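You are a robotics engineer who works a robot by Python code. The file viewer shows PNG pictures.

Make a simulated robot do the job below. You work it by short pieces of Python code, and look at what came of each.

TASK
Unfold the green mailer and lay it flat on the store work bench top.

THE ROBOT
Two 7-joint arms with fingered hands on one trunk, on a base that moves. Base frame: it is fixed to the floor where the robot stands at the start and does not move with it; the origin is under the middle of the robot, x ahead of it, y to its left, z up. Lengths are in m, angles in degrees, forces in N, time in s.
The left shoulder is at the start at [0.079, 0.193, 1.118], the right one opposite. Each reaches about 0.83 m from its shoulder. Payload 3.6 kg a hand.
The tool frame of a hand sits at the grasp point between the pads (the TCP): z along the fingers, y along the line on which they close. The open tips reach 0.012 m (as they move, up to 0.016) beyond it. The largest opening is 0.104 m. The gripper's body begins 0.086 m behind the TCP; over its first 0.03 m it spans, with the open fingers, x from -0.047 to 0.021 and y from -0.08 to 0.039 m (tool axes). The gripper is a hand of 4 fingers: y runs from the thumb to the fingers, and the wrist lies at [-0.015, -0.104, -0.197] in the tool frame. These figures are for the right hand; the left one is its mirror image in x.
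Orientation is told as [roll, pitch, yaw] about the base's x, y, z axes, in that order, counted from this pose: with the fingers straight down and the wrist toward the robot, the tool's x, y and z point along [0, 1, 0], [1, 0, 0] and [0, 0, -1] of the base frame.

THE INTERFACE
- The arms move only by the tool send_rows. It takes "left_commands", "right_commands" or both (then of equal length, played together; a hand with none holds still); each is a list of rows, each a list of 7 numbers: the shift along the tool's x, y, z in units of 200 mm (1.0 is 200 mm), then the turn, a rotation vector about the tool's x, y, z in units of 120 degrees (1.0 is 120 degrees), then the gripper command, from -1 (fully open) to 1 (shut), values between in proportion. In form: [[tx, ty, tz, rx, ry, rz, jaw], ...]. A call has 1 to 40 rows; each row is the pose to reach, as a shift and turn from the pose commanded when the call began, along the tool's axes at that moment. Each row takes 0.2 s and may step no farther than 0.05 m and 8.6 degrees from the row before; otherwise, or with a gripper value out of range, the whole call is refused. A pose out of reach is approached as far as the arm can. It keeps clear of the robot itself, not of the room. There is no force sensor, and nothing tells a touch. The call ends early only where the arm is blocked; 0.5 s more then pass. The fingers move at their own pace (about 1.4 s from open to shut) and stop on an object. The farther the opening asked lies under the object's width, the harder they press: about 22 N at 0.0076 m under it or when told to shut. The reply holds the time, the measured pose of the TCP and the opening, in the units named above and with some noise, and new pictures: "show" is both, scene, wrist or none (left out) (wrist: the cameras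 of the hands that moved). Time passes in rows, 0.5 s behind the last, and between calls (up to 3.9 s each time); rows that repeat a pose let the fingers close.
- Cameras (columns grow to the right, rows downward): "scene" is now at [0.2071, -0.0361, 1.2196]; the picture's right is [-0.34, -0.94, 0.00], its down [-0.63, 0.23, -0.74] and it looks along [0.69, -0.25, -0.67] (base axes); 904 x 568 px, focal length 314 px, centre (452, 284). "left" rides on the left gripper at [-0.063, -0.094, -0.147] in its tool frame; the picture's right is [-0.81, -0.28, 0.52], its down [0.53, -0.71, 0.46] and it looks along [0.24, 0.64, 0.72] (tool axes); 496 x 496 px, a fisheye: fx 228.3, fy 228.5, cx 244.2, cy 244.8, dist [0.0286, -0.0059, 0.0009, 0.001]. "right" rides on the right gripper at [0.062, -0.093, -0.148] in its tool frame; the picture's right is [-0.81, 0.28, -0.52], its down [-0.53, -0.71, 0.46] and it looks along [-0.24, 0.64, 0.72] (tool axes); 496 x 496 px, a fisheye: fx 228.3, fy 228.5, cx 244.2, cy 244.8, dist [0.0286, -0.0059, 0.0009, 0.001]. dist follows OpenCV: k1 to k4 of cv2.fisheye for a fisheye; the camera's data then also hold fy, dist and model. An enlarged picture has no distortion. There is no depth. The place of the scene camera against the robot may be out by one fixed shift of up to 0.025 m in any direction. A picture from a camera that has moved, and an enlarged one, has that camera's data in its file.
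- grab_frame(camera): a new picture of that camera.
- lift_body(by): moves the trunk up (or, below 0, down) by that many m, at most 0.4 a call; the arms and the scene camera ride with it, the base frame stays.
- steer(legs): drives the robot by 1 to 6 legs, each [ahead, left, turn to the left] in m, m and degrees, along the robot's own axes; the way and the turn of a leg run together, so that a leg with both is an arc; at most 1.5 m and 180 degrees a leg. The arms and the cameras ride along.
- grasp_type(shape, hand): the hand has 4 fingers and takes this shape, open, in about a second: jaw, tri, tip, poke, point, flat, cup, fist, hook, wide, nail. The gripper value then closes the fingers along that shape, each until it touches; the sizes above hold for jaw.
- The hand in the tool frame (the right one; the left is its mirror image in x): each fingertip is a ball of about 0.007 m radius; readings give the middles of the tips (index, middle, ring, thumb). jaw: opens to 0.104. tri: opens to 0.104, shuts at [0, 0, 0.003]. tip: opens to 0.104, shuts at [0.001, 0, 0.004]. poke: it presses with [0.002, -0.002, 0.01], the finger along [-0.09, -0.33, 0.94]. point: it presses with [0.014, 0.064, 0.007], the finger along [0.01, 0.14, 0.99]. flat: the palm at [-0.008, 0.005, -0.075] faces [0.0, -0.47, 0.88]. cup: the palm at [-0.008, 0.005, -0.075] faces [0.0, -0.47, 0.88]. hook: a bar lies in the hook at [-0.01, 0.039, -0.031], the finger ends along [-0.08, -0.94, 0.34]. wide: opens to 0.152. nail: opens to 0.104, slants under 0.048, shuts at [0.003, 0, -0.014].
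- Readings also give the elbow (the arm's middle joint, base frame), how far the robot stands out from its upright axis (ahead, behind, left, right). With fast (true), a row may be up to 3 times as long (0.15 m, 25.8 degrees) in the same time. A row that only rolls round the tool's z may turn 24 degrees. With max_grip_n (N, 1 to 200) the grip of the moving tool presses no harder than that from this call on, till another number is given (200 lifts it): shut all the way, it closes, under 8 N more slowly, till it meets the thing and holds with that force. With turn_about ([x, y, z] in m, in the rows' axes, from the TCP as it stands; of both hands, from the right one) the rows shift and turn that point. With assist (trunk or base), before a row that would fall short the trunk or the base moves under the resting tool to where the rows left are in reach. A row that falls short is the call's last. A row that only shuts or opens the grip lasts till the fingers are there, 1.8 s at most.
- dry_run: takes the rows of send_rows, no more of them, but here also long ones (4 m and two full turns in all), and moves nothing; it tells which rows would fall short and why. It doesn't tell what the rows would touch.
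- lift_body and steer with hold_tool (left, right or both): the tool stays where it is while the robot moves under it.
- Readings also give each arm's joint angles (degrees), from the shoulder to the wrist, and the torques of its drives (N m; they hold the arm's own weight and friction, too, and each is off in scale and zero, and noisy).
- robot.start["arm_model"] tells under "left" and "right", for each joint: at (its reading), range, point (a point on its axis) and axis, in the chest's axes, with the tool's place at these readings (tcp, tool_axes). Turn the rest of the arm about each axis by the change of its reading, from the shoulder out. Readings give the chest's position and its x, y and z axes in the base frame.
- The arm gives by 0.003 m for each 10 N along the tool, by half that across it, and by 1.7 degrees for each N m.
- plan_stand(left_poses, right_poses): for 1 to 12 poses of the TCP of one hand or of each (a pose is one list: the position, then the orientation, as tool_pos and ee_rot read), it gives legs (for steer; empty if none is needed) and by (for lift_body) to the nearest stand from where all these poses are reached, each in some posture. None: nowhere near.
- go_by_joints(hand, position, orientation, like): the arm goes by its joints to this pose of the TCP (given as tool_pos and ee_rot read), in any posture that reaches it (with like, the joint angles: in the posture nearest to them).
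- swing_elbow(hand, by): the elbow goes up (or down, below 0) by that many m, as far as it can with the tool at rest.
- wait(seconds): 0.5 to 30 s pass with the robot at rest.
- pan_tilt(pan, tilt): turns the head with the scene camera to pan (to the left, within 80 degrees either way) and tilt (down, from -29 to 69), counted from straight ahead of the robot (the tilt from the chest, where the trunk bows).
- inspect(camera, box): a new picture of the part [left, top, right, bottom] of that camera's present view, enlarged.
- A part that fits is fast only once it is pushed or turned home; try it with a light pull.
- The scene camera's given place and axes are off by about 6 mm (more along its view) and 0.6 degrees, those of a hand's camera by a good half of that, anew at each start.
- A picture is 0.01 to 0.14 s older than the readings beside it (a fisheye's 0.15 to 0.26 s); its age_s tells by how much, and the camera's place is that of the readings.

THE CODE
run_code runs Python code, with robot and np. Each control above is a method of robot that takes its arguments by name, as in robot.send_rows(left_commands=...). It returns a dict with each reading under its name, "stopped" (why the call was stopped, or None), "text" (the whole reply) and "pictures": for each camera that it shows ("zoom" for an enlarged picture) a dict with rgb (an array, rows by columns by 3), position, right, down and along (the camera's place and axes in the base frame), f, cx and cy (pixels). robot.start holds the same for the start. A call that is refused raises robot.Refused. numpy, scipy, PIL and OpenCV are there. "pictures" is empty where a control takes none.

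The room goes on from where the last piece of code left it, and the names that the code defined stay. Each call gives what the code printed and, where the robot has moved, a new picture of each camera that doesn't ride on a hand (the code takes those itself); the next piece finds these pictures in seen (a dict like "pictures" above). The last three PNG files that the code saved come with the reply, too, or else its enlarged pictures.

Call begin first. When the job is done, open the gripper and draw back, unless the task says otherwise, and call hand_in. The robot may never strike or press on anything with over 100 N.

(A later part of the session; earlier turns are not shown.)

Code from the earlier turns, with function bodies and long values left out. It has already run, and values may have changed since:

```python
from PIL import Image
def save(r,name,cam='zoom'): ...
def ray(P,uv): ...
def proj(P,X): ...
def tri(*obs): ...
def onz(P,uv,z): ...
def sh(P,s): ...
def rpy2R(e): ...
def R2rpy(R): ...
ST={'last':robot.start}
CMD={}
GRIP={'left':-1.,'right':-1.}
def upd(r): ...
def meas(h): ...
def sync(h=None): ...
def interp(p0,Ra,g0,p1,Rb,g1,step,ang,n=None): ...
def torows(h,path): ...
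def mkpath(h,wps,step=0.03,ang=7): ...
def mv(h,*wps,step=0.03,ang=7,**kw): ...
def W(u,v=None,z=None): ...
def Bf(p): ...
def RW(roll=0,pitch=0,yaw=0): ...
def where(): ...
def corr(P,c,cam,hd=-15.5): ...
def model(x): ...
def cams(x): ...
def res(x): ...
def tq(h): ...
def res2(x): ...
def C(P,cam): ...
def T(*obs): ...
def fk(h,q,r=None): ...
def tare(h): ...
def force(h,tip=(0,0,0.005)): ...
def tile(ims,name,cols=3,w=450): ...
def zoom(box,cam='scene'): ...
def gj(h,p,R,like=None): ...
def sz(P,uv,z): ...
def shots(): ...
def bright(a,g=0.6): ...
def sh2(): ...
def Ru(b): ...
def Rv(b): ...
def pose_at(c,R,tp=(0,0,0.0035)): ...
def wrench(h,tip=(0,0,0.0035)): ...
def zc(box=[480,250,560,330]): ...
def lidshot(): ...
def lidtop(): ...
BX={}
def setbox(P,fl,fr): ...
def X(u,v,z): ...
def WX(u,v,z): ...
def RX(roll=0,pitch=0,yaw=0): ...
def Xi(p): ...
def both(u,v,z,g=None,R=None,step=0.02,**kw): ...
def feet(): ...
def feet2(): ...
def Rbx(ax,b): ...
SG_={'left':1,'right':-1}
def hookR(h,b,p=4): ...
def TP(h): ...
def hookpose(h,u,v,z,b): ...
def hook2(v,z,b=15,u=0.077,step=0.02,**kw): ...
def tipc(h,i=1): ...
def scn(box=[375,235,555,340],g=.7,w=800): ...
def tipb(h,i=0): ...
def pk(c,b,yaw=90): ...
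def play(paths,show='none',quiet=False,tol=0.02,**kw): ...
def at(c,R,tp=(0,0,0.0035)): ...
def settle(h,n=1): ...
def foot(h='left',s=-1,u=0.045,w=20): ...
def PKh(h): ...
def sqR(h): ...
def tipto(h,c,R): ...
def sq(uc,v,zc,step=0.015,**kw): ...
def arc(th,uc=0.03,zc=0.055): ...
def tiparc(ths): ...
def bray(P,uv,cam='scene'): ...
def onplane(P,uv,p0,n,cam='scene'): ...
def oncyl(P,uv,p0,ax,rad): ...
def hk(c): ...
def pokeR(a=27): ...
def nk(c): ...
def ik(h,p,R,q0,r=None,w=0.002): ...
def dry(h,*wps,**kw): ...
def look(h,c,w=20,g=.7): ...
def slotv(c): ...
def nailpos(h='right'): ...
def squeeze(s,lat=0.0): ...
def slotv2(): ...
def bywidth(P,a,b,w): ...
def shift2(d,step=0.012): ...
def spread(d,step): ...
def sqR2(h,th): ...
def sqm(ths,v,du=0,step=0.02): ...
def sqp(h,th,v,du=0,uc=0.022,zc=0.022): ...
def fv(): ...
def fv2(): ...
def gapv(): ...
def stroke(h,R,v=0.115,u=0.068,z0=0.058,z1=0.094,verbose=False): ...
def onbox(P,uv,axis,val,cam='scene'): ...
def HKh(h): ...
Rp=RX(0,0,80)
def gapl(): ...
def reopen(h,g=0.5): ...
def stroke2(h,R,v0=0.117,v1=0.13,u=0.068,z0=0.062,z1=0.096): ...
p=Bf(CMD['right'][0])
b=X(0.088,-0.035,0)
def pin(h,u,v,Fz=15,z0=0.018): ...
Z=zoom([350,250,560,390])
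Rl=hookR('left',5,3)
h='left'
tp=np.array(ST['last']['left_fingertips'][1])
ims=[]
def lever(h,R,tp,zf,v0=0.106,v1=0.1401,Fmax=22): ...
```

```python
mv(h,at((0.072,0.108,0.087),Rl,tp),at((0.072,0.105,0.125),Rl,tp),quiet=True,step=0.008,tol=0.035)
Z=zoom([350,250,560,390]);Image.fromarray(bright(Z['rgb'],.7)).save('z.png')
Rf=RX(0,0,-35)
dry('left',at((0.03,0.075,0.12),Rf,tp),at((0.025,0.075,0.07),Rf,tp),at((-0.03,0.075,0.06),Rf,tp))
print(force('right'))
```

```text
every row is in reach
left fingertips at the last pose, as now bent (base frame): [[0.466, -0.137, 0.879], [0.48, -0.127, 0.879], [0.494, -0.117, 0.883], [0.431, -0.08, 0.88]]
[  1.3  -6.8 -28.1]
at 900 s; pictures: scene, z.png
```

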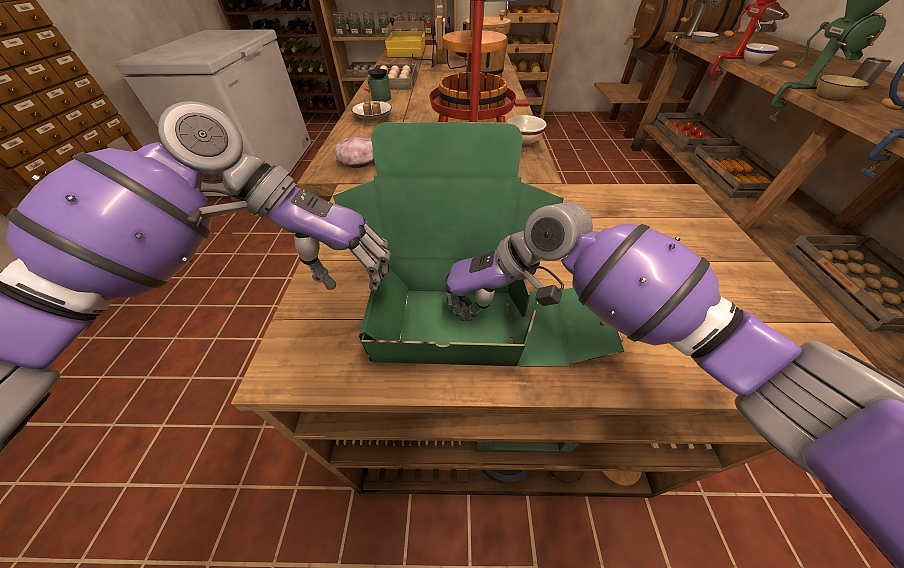

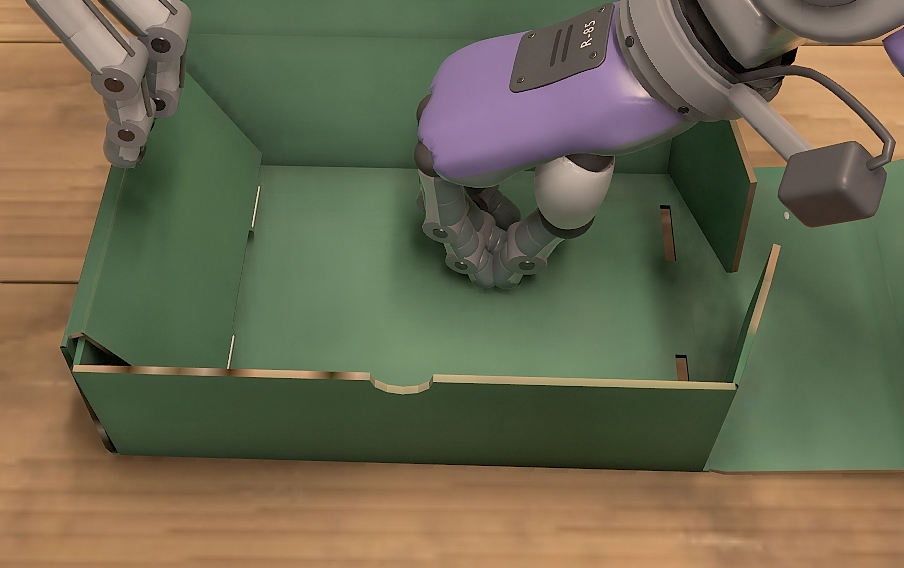

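```python
setbox(Z,(112,453),(709,471))
print('front top L',onbox(Z,(73,369),2,0.078),'R',onbox(Z,(736,387),2,0.078))
Rf=RX(0,0,-10)
mv(h,at((0.03,0.075,0.125),RX(0,0,-50),tp),at((0.018,0.055,0.11),Rf,tp),quiet=True);settle(h)
mv(h,at((0.018,0.055,0.066),Rf,tp),quiet=True,step=0.015);tare(h);ims=[]
for u in np.arange(0.002,-0.0301,-0.004):
    mv(h,at((u,0.055,0.066),Rf,tp),quiet=True,tol=0.035)
    F=force(h,tp);print(round(u,3),tipc(h,0).round(4),tipc(h,1).round(4),F)
    ims.append(look('right',X(0.04,0.09,0.05),70,.6))
    if np.linalg.norm(F)>17: break
tile(ims[-6:],'t.png')
```

```text
[-0.0354 -0.0159  0.    ] -1.3976523330064696 0.23735103149138567
front top L [-0.0089  0.1152  0.078 ] R [-0.0086 -0.1155  0.078 ]
0.002 [0.0012 0.0395 0.0662] [0.0027 0.0559 0.0672] [-0.7  0.5 -2.1]
-0.002 [0.0002 0.0405 0.0662] [0.0007 0.0571 0.0658] [-3.9  0.4 -2.1]
-0.006 [0.0009 0.0394 0.066 ] [0.0011 0.0562 0.0661] [-10.2  -0.1  -2.3]
-0.01 [-0.0022  0.0392  0.0658] [-0.0013  0.0562  0.0662] [-15.4   0.7  -1.5]
-0.014 [-0.0097  0.0397  0.0659] [-0.0092  0.0561  0.0654] [-15.4   1.8  -1.7]
-0.018 [-0.013   0.0383  0.0659] [-0.0125  0.0547  0.0654] [-18.5   3.4  -1.2]
at 909 s; pictures: scene, t.png
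```

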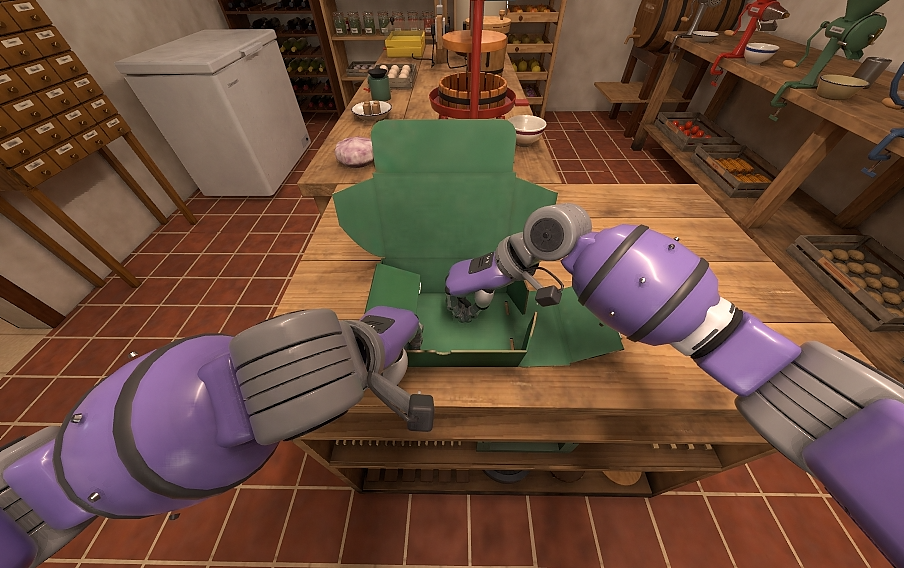

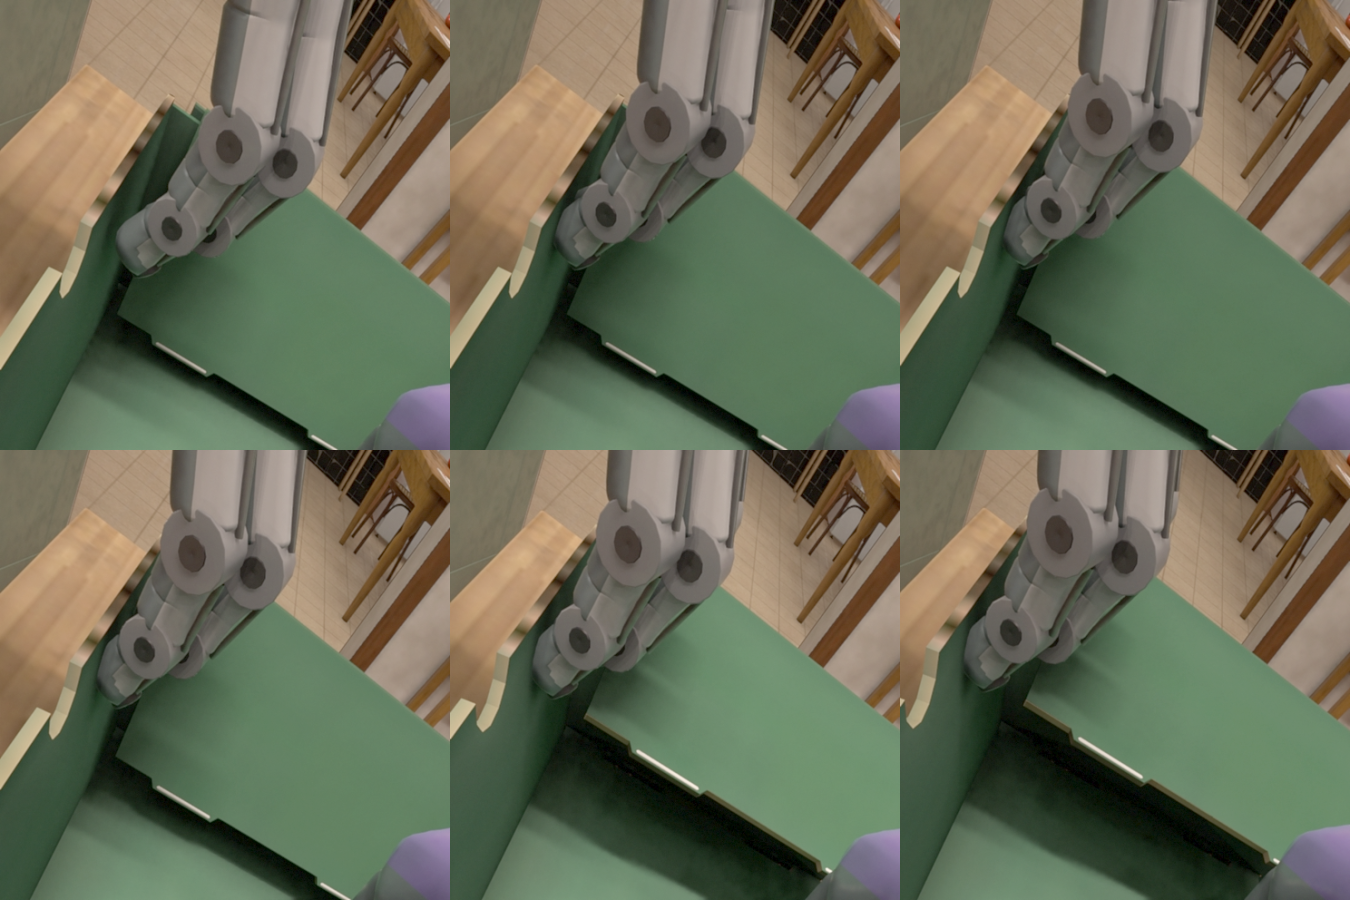

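```python
mv(h,at((-0.008,0.055,0.068),Rf,tp),at((-0.006,0.055,0.125),Rf,tp),quiet=True,step=0.01,tol=0.035)
Rhl=hookR('left',0,0);HL=HKh('left')
mv(h,at((0.04,0.10,0.16),RX(0,0,-50),tp),at((0.07,0.14,0.17),Rhl,tp),quiet=True)
r=upd(robot.grasp_type(shape='hook',hand='left'));GRIP['left']=-1
Z=zoom([330,240,540,380]);Image.fromarray(bright(Z['rgb'],.7)).save('z.png')
print(HL,r['left_fingertips'])
```

```text
[ 0.0102  0.0372 -0.0114] [[-0.0074, 0.0355, -0.0153], [0.0107, 0.0398, -0.0076], [0.0288, 0.0355, -0.013], [-0.0492, 0.0497, -0.0424]]
at 916 s; pictures: scene, z.png
```

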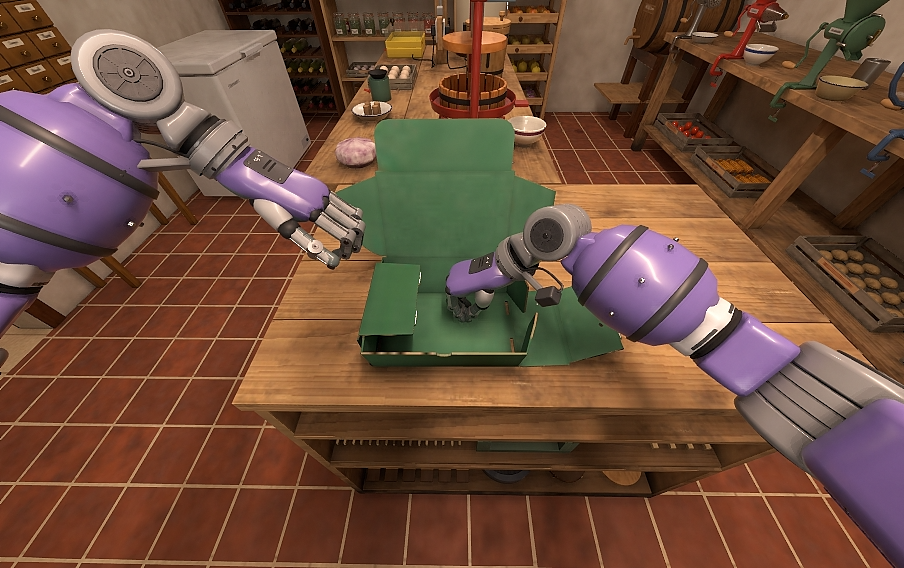

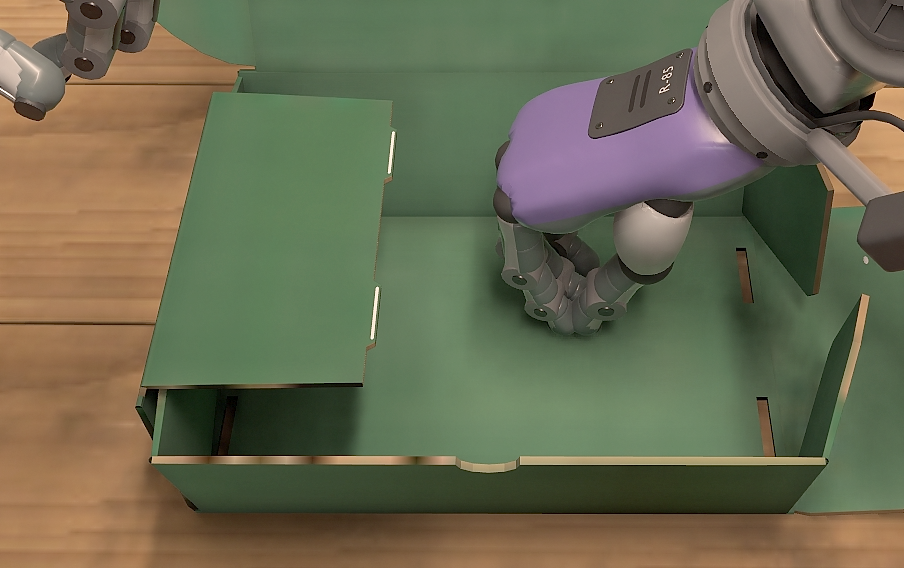

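```python
setbox(Z,(193,510),(797,513))
Bp=onbox(Z,(143,386),0,0.0045);print('B',Bp,'edge',onbox(Z,(363,384),0,0.0045),'A',onbox(Z,(137,405),0,0))
mv(h,at((0.078,Bp[1]-0.004,0.11),Rhl,HL),quiet=True);settle(h);tare(h)
for z in np.arange(0.097,0.079,-0.002):
    mv(h,at((0.078,Bp[1]-0.004,z),Rhl,HL),quiet=True);F=force(h,HL)
    if F[2]<-4.5: break
print(z,F,tipc(h,1))
r0=z
th0=np.degrees(np.arctan2(Bp[1]-0.004-0.118,z))
ims=[]
for th in (6,10,15,20,25,30,35):
    t=np.radians(th);v=0.118+r0*np.sin(t);z=r0*np.cos(t)+0.002*(th>12)
    mv(h,at((0.078,v-0.002,z),Rhl,HL),quiet=True);print(th,tipc(h,1).round(4),force(h,HL))
    if th>6: ims.append(look('scene',X(0.03,0.12,0.06),50,.6))
tile(ims,'t.png')
```

```text
[-0.0391 -0.0177  0.    ] 0.18670766630345034 0.23939610523500082
B [0.0045 0.1218 0.0835] edge [0.0045 0.0442 0.0853] A [-0.      0.1242  0.0782]
0.091 [-0.2 -0.1 -5. ] [0.077  0.1174 0.094 ]
6 [0.0778 0.124  0.0941] [-0.6  1.  -6.7]
10 [0.0769 0.1302 0.0941] [-0.1  0.3 -7.5]
15 [0.0789 0.139  0.091 ] [-1.8  0.  -3.7]
20 [0.0769 0.148  0.0887] [-1.2 -0.4 -4.2]
25 [0.0787 0.1523 0.0864] [-0.3 -0.3 -3.1]
30 [0.0778 0.1589 0.0827] [-0.1 -0.1 -6.5]
35 [0.0773 0.166  0.0809] [-1.2 -0.1 -8.1]
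at 924 s; pictures: scene, t.png
```

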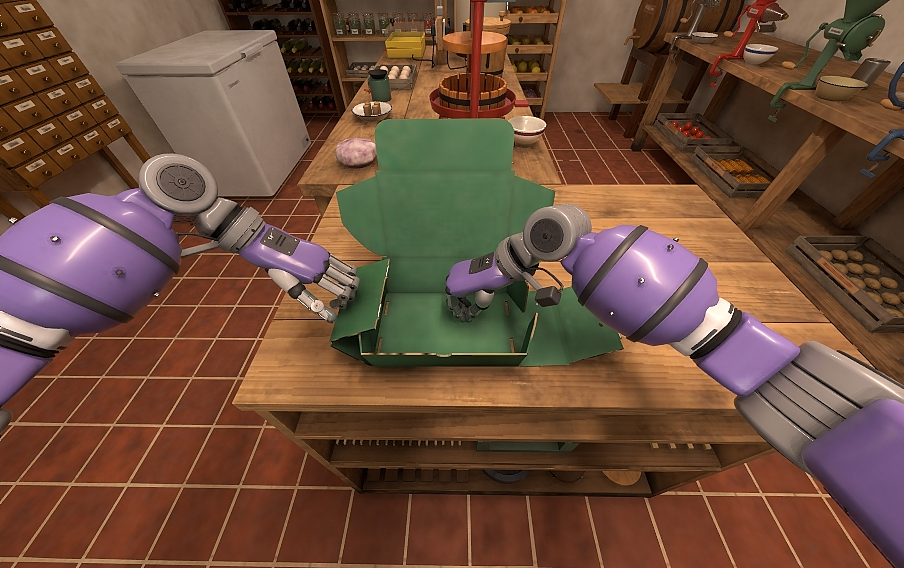

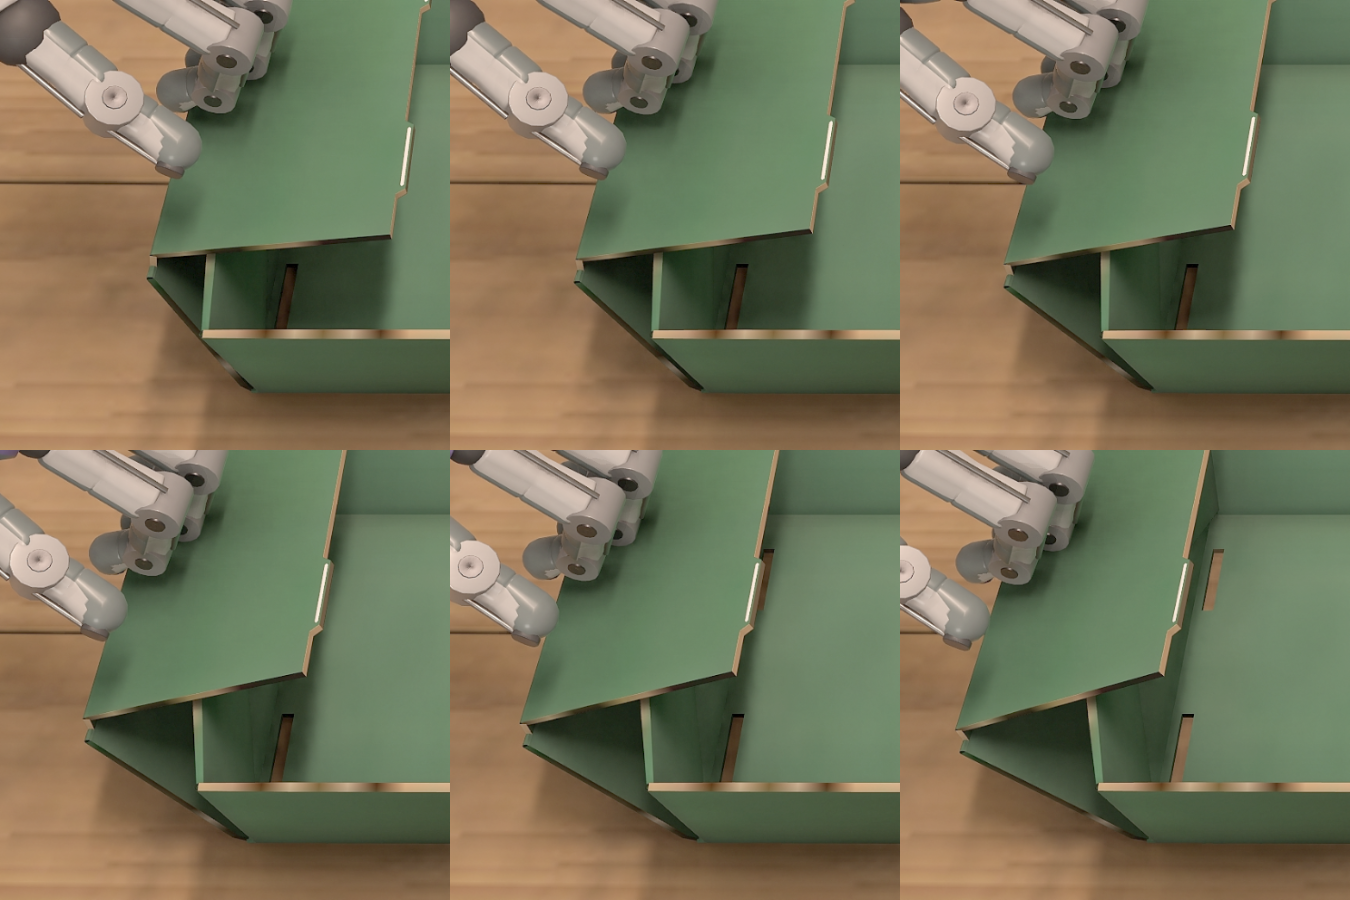

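```python
mv(h,at((0.082,0.16,0.135),Rhl,HL),at((0.082,0.07,0.14),Rhl,HL),quiet=True,step=0.02);settle(h)
mv(h,at((0.082,0.07,0.082),Rhl,HL),quiet=True,step=0.015);tare(h)
ims=[]
for i,(v,z) in enumerate([(0.098,0.084),(0.105,0.103),(0.125,0.112),(0.15,0.106),(0.18,0.088),(0.198,0.068),(0.22,0.064),(0.243,0.05),(0.257,0.032),(0.26,0.016),(0.26,0.010),(0.26,0.007)]):
    mv(h,at((0.082,v,z),Rhl,HL),quiet=True,step=0.012);F=force(h,HL);print(v,z,tipc(h,1).round(4),F)
    if i in (0,2,5,8,11): ims.append(look('scene',X(0.05,0.17,0.06),70,.7))
    if np.linalg.norm(F)>10: break
mv(h,at((0.082,0.24,0.11),Rhl,HL),quiet=True,step=0.015)
ims.append(look('scene',X(0.05,0.17,0.06),70,.7))
tile(ims,'t.png')
```

```text
0.098 0.084 [0.0807 0.0989 0.0836] [-0.3  0.4 -0.2]
0.105 0.103 [0.0804 0.1034 0.102 ] [-0.6  1.4  2.1]
0.125 0.112 [0.0806 0.1236 0.111 ] [-0.6  1.3  1.5]
0.15 0.106 [0.0807 0.1494 0.1054] [-0.3  1.4  0.9]
0.18 0.088 [0.0816 0.1782 0.0856] [-1.   2.8  2.2]
0.198 0.068 [0.0809 0.1964 0.0671] [-0.6  1.3  0.1]
0.22 0.064 [0.0803 0.2199 0.0651] [-1.3  2.6  1.6]
0.243 0.05 [0.0819 0.2428 0.05  ] [-1.3  2.3  1.2]
0.257 0.032 [0.0813 0.2557 0.0316] [-1.   1.8 -0. ]
0.26 0.016 [0.0802 0.26   0.0157] [-1.5  1.5 -0.1]
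0.26 0.01 [0.08   0.2612 0.0088] [-1.7  1.8  1.2]
0.26 0.007 [0.0802 0.261  0.0073] [-2.5  1.3 -3.6]
at 940 s; pictures: scene, t.png
```

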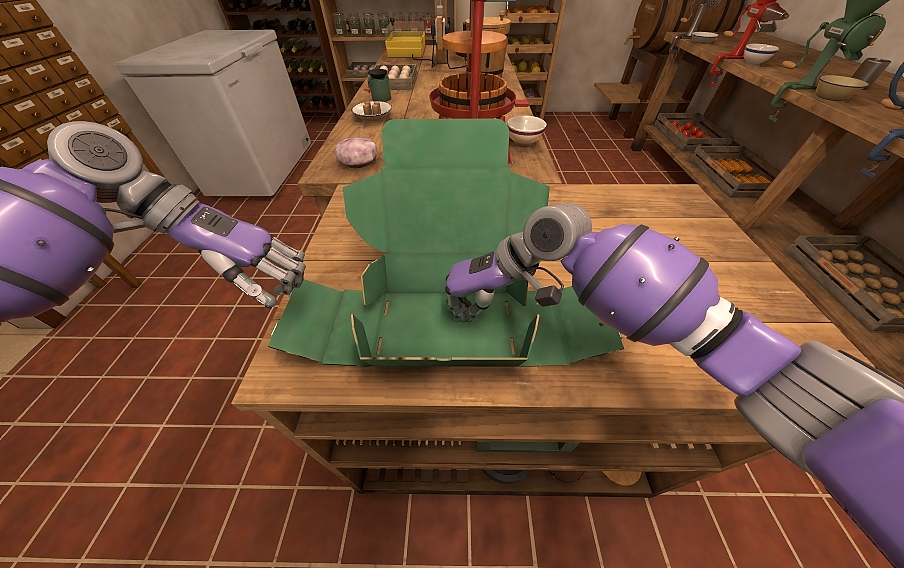

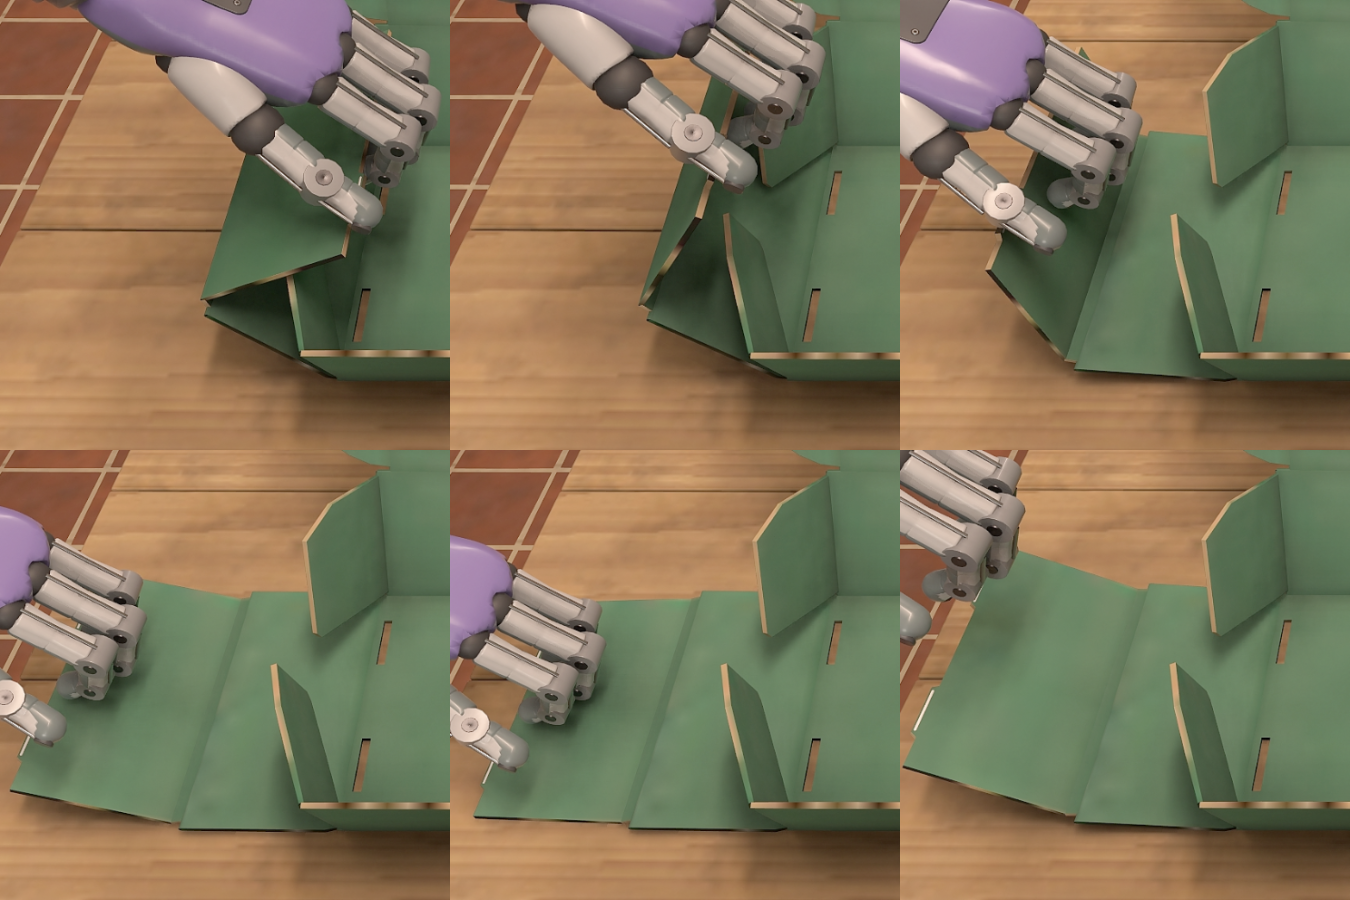

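```python
mv('right',(CMD['right'][0]+[0,0,0.008],),quiet=True,tol=0.04);print(force('right'))
r=upd(robot.grasp_type(shape='jaw',hand='left'));GRIP['left']=-1
mv('left',(CMD['left'][0]+[0,0,0.03],None,0),quiet=True)
Z=zoom([260,210,560,400]);Image.fromarray(bright(Z['rgb'],.7)).save('z.png')
```

```text
[  3.3  -8.  -17.4]
at 943 s; pictures: scene, z.png
```

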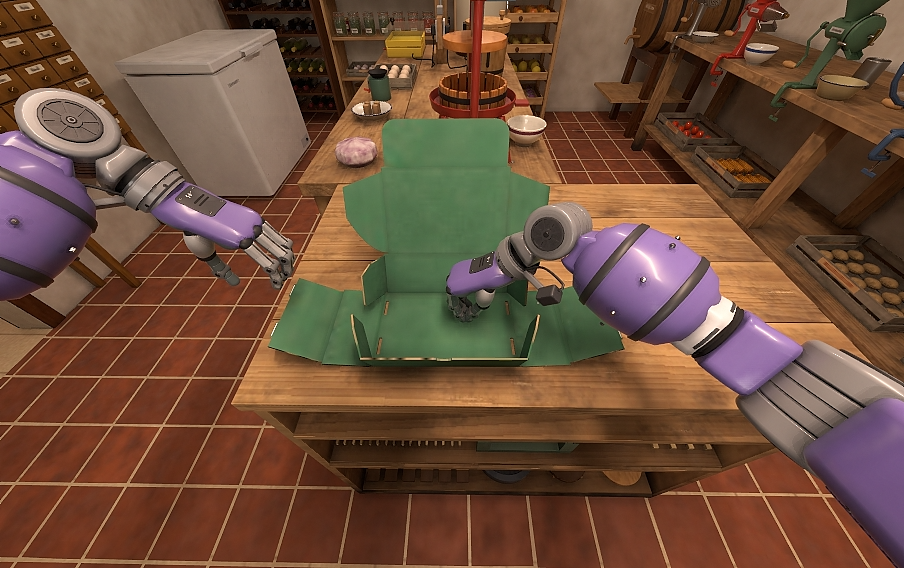

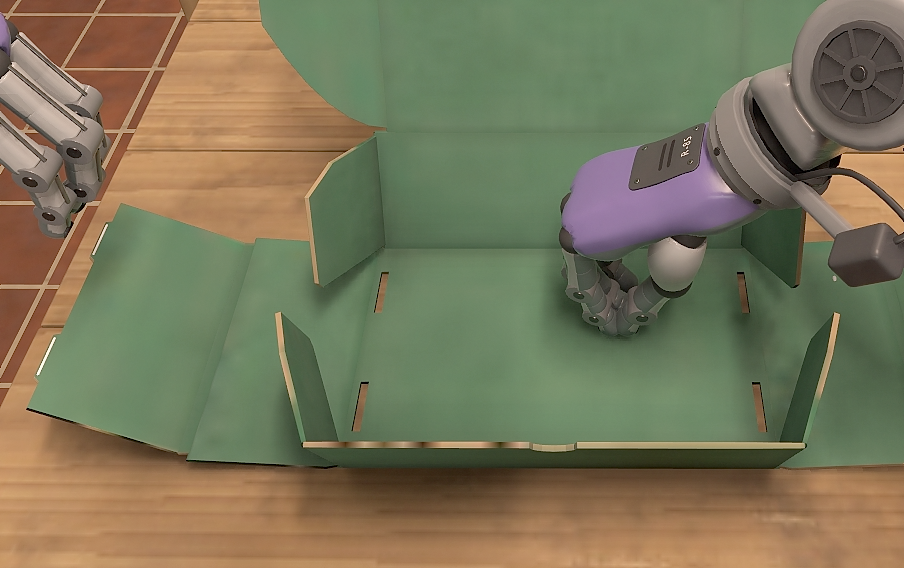

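```python
def boxray(P,uv,cam='scene'):
    o,d=bray(P,uv,cam);return BX['R'].T@(o-BX['o']),BX['R'].T@d
def oncyl(P,uv,p0,ax,rad,cam='scene'):
    o,d=boxray(P,uv,cam);ax=np.array(ax,float);f=lambda x:x-ax*(x@ax)
    a=f(d);b=f(o-np.array(p0));rt=np.roots([a@a,2*a@b,b@b-rad**2]).real
    return [(o+t*d).round(4) for t in sorted(rt)]
print('front',oncyl(Z,(304,444),(0.001,0,0.001),(0,1,0),0.078),oncyl(Z,(806,445),(0.001,0,0.001),(0,1,0),0.078))
print('back',oncyl(Z,(385,131),(0.155,0,0.001),(0,1,0),0.08))
print('floor back L',onbox(Z,(385,248),2,0.002),'R',onbox(Z,(741,249),2,0.002),'front',onbox(Z,(336,467),2,0.001),onbox(Z,(780,468),2,0.001))
def earF(h,psi,al,hh=0.055,rr=0.047):
    s=SG_[h];a=np.radians(al);p=np.radians(psi)
    eh=np.array([-np.sin(a),0,np.cos(a)]);en=np.array([np.cos(a),0,np.sin(a)]);ev=np.array([0,s,0.])
    d=np.cos(p)*en+np.sin(p)*ev;m=np.sin(p)*en-np.cos(p)*ev
    return np.array([0.001,s*0.115,0.001])+hh*eh+rr*d+0.008*m
h='left';upd(robot.wait(seconds=0.5));tp=np.array(ST['last']['left_fingertips'][1]);print(tp)
Rpsi=lambda h,psi:RX(0,0,-SG_[h]*(90-min(max(psi,10),85)))
wps=[at(earF(h,ps,23),Rpsi(h,ps),tp) for ps in (-5,20,40,60,80,100)]
dry(h,at(earF(h,-5,23)+[0,0,0.06],Rpsi(h,0),tp),*wps)
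```

```text
front [array([-0.0269,  0.1148,  0.0738]), array([ 0.0473,  0.1603, -0.0618])] [array([-0.0264, -0.1159,  0.074 ]), array([ 0.048 , -0.1509, -0.0613])]
back [array([0.1842, 0.1081, 0.0755]), array([0.2265, 0.1205, 0.0369])]
floor back L [0.1531 0.1152 0.002 ] R [ 0.153  -0.1144  0.002 ] front [-0.0007  0.1192  0.001 ] [ 0.     -0.1188  0.001 ]
[0.0115 0.0326 0.0041]
left hand would fall short: row 12 (row 12: joint 4 at its end (1 is at the shoulder); short by 0.004 m and 1.0 degrees; the last pose is in reach with the trunk moved by 0.05 m; with assist the robot looks for a place from which the rows are in reach)
left fingertips at the last pose, as now bent (base frame): [[0.502, -0.06, 0.872], [0.509, -0.044, 0.872], [0.515, -0.03, 0.875], [0.442, -0.03, 0.873]]
at 944 s; pictures: scene
```

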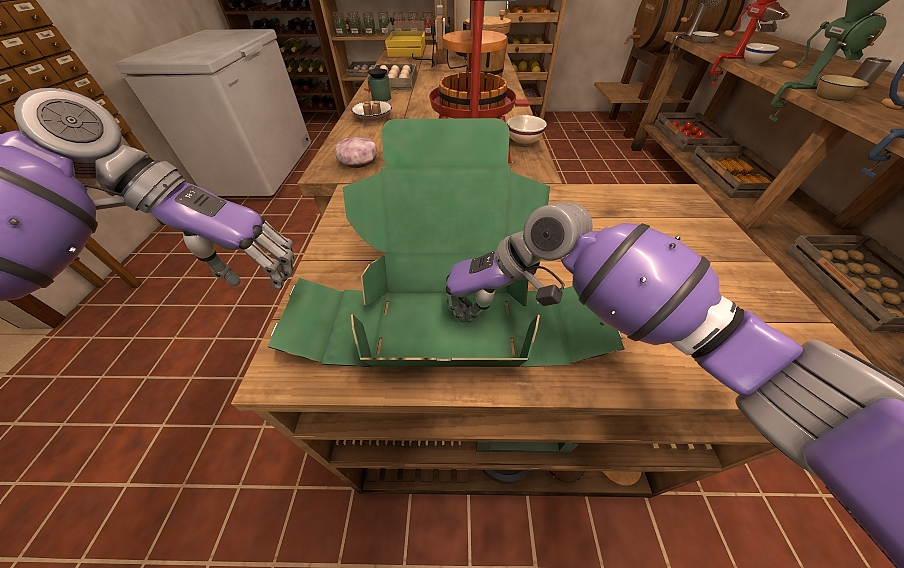

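```python
p=Bf(CMD['right'][0]);print(p,Bf(meas('right')[0]))
pm=Bf(meas('right')[0])
mv('right',(W(pm[0],pm[1],0.005),),quiet=True,tol=0.04);print(force('right'))
mv('right',(W(pm[0]+0.025,pm[1],0.005),),quiet=True,tol=0.04,step=0.005);print(force('right'),Bf(meas('right')[0]))
Z=zoom([260,210,560,400]);Image.fromarray(bright(Z['rgb'],.7)).save('z.png')
```

```text
[ 0.0504 -0.0618  0.002 ] [ 0.0485 -0.0545  0.0152]
[  0.8   0.9 -14.3]
[  1.9  -1.4 -12.9] [ 0.0723 -0.0512  0.0143]
at 946 s; pictures: scene, z.png
```

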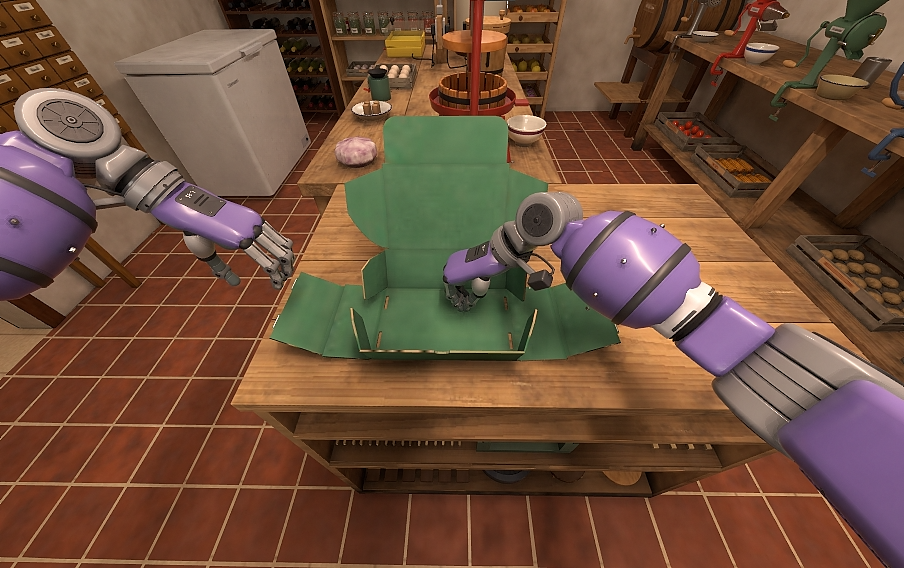

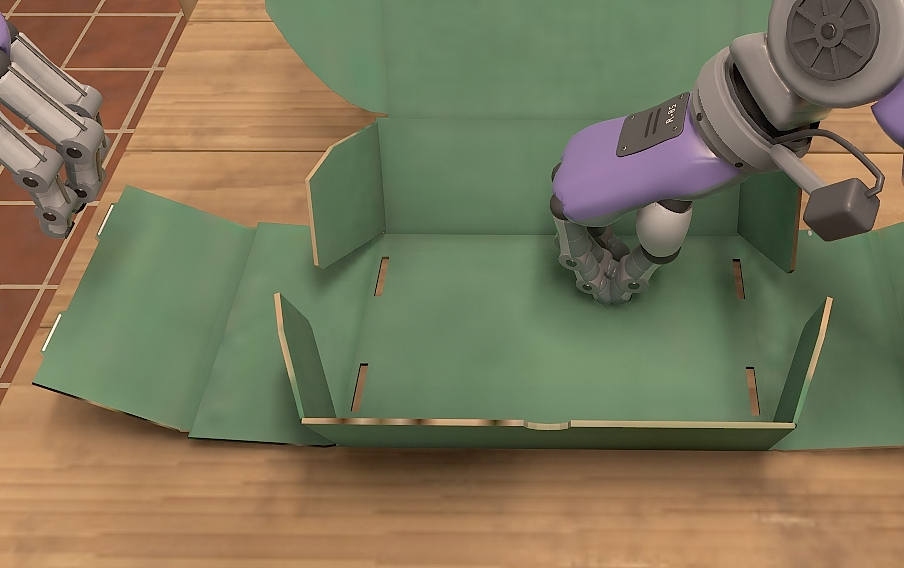

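```python
mv('right',(W(pm[0]+0.075,pm[1]-0.01,0.006),),quiet=True,tol=0.04,step=0.005);print(force('right'),Bf(meas('right')[0]))
mv('right',(W(pm[0]+0.07,pm[1]-0.01,0.025),),quiet=True,tol=0.04,step=0.008)
mv('right',(W(pm[0]+0.03,pm[1]-0.0,0.028),),quiet=True,step=0.02)
Z=zoom([260,210,560,400]);Image.fromarray(bright(Z['rgb'],.7)).save('z.png')
```

```text
[  1.6  -2.2 -10.7] [ 0.1227 -0.0601  0.0135]
at 950 s; pictures: scene, z.png
```

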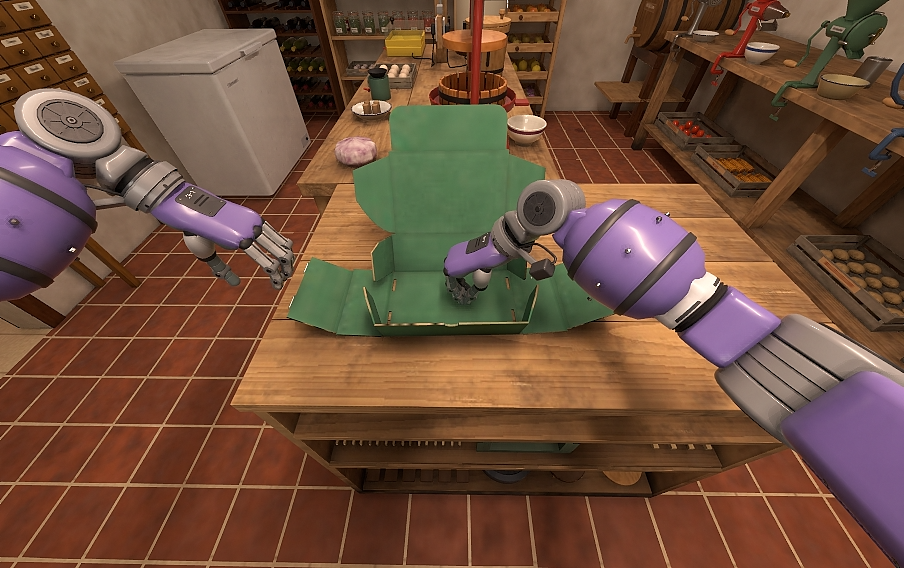

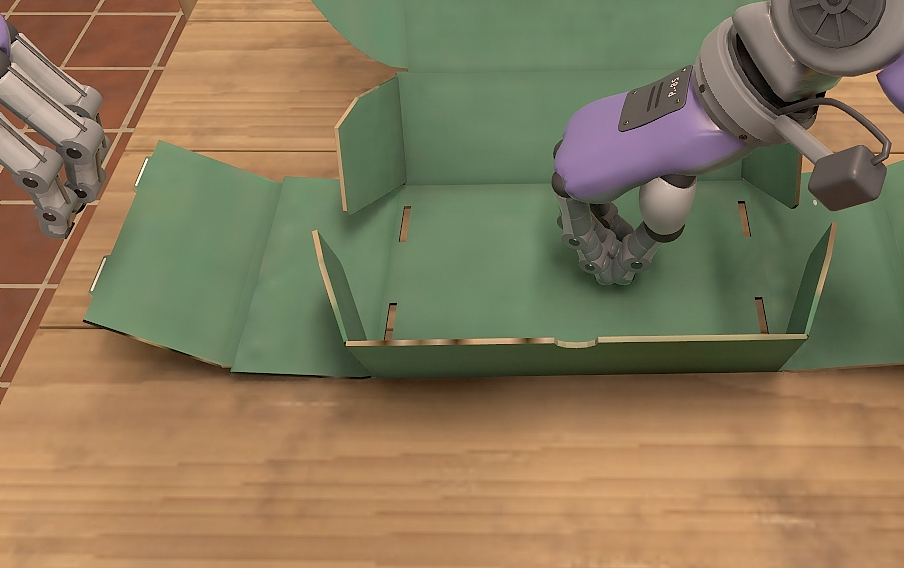

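```python
setbox(Z,(370,378),(783,372))
b=X(0.075,-0.02,0);mv('right',(W(b[0],b[1],0.025),),quiet=True);settle('right');pin('right',b[0],b[1],14)
h='left'
Rpsi=lambda h,psi:RX(0,0,-SG_[h]*(90-min(max(psi,10),80)))
al=21
d=dry(h,at(earF(h,-5,al)+[0,0,0.06],Rpsi(h,0),tp),*[at(earF(h,ps,al),Rpsi(h,ps),tp) for ps in (-5,20,40,60,80,100,110)])
if 'every row' in d['text']:
    mv(h,at(earF(h,-8,al)+[0,0,0.06],Rpsi(h,0),tp),quiet=True);settle(h)
    mv(h,at(earF(h,-8,al),Rpsi(h,0),tp),quiet=True,step=0.015)
    ims=[]
    for ps in (15,30,45,60,75,90):
        mv(h,at(earF(h,ps,al),Rpsi(h,ps),tp),quiet=True,step=0.008)
        if ps in(30,60,90): ims.append(look('right',X(0.02,0.14,0.05),50,.6))
    ims.append(look('left',X(-0.02,0.14,0.05),110,.6))
    mv(h,at(earF(h,55,al),Rpsi(h,80),tp),quiet=True,step=0.008)
    ims.append(look('right',X(0.02,0.14,0.05),50,.6))
    ims.append(look('left',X(-0.02,0.14,0.05),110,.6))
    tile(ims,'t.png')
```

```text
[ 0.0196 -0.0274  0.    ] 1.4136074052644536 0.23811968744784037
pin right 0.003 [ 0.0942 -0.0451  0.0153] [  2.8   2.7 -15.6]
every row is in reach
left fingertips at the last pose, as now bent (base frame): [[0.545, -0.084, 0.87], [0.553, -0.069, 0.87], [0.56, -0.055, 0.873], [0.487, -0.05, 0.871]]
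at 965 s; pictures: scene, t.png
```

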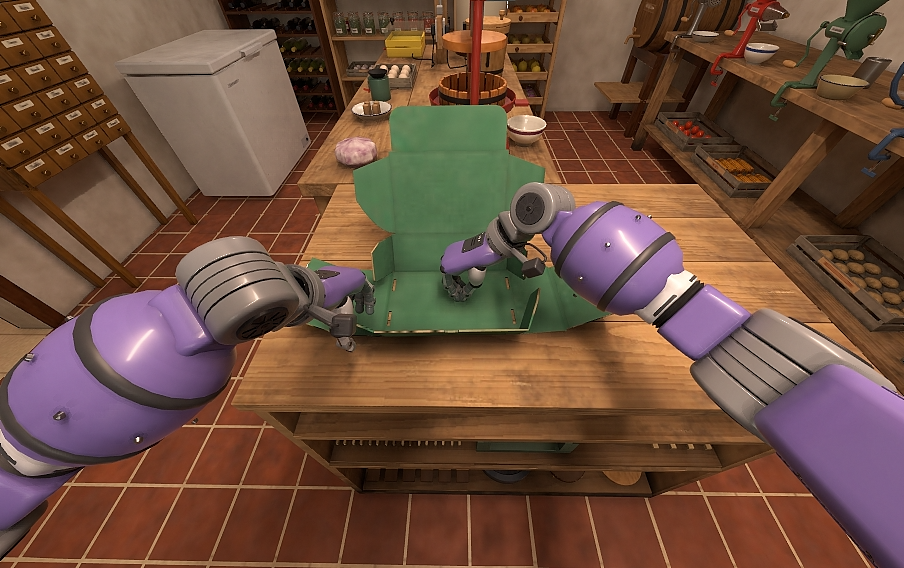

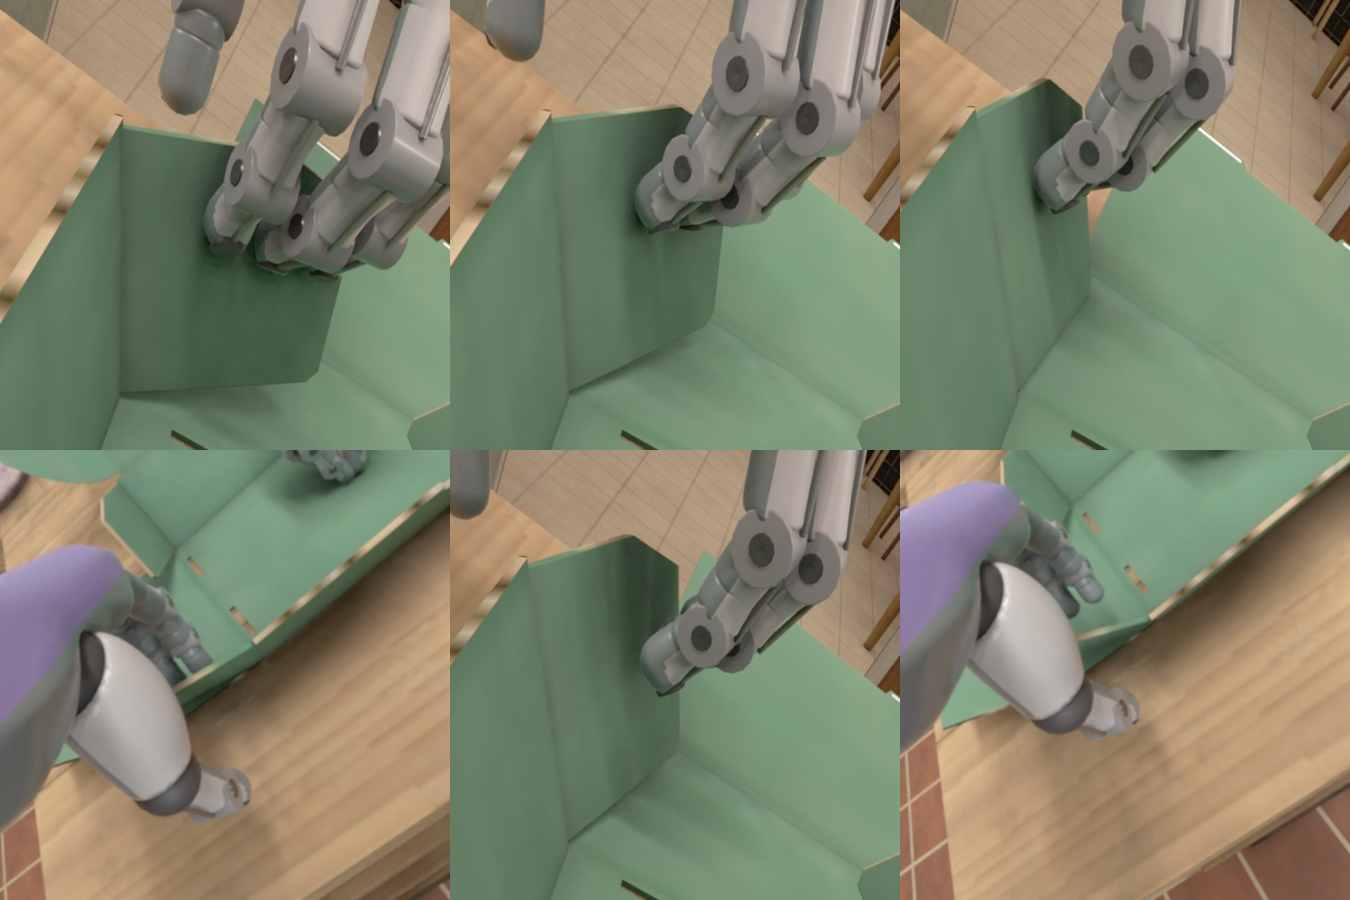

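```python
mv(h,(CMD[h][0]+[0,0,0.075],),quiet=True,step=0.02)
r=upd(robot.grasp_type(shape='hook',hand='left'));GRIP['left']=-1
Rfw=RX(0,0,-25)
def fw(al,v=0.05,hh=0.058,off=0.0085):
    a=np.radians(al);return np.array([0.001,v,0.001])+hh*np.array([-np.sin(a),0,np.cos(a)])+off*np.array([np.cos(a),0,np.sin(a)])
d=dry(h,at(fw(10)+[0,0,0.07],Rfw,HL),*[at(fw(a),Rfw,HL) for a in (10,30,50,70,90)])
if 'every row' in d['text']:
    mv(h,at(fw(12)+[0,0,0.07],Rfw,HL),quiet=True);settle(h)
    mv(h,at(fw(12),Rfw,HL),quiet=True,step=0.015);tare(h);ims=[]
    for a in (30,45,60,75,85,90,93):
        mv(h,at(fw(a),Rfw,HL),quiet=True,step=0.01);F=force(h,HL);print(a,tipc(h,1).round(4),F)
        if a in (45,75): ims.append(look('right',X(-0.01,0.10,0.03),70,.6))
        if np.linalg.norm(F)>9: break
    ims.append(look('right',X(-0.01,0.10,0.03),70,.6))
    mv(h,at(fw(80)+[0.02,0,0.09],Rfw,HL),quiet=True,step=0.015)
    ims.append(look('right',X(-0.01,0.10,0.03),70,.6))
    ims.append(look('left',X(-0.01,0.0,0.03),120,.6))
    tile(ims,'t.png')
```

```text
every row is in reach
left fingertips at the last pose, as now bent (base frame): [[0.482, -0.181, 0.832], [0.498, -0.171, 0.825], [0.504, -0.152, 0.832], [0.466, -0.222, 0.859]]
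30 [-0.0223  0.0485  0.0555] [-1.3 -0.4 -1.4]
45 [-0.0332  0.0484  0.0483] [-0.8 -0.4 -3.2]
60 [-0.0467  0.0487  0.0375] [-2.3  0.1 -1.6]
75 [-0.0534  0.0494  0.026 ] [-1.7 -0.4 -1.9]
85 [-0.0564  0.0495  0.015 ] [-1.5 -0.2 -2. ]
90 [-0.0579  0.0485  0.0091] [-1.8 -0.1 -1.8]
93 [-0.0588  0.048   0.0091] [-1.2 -0.7 -4.9]
at 978 s; pictures: scene, t.png
```

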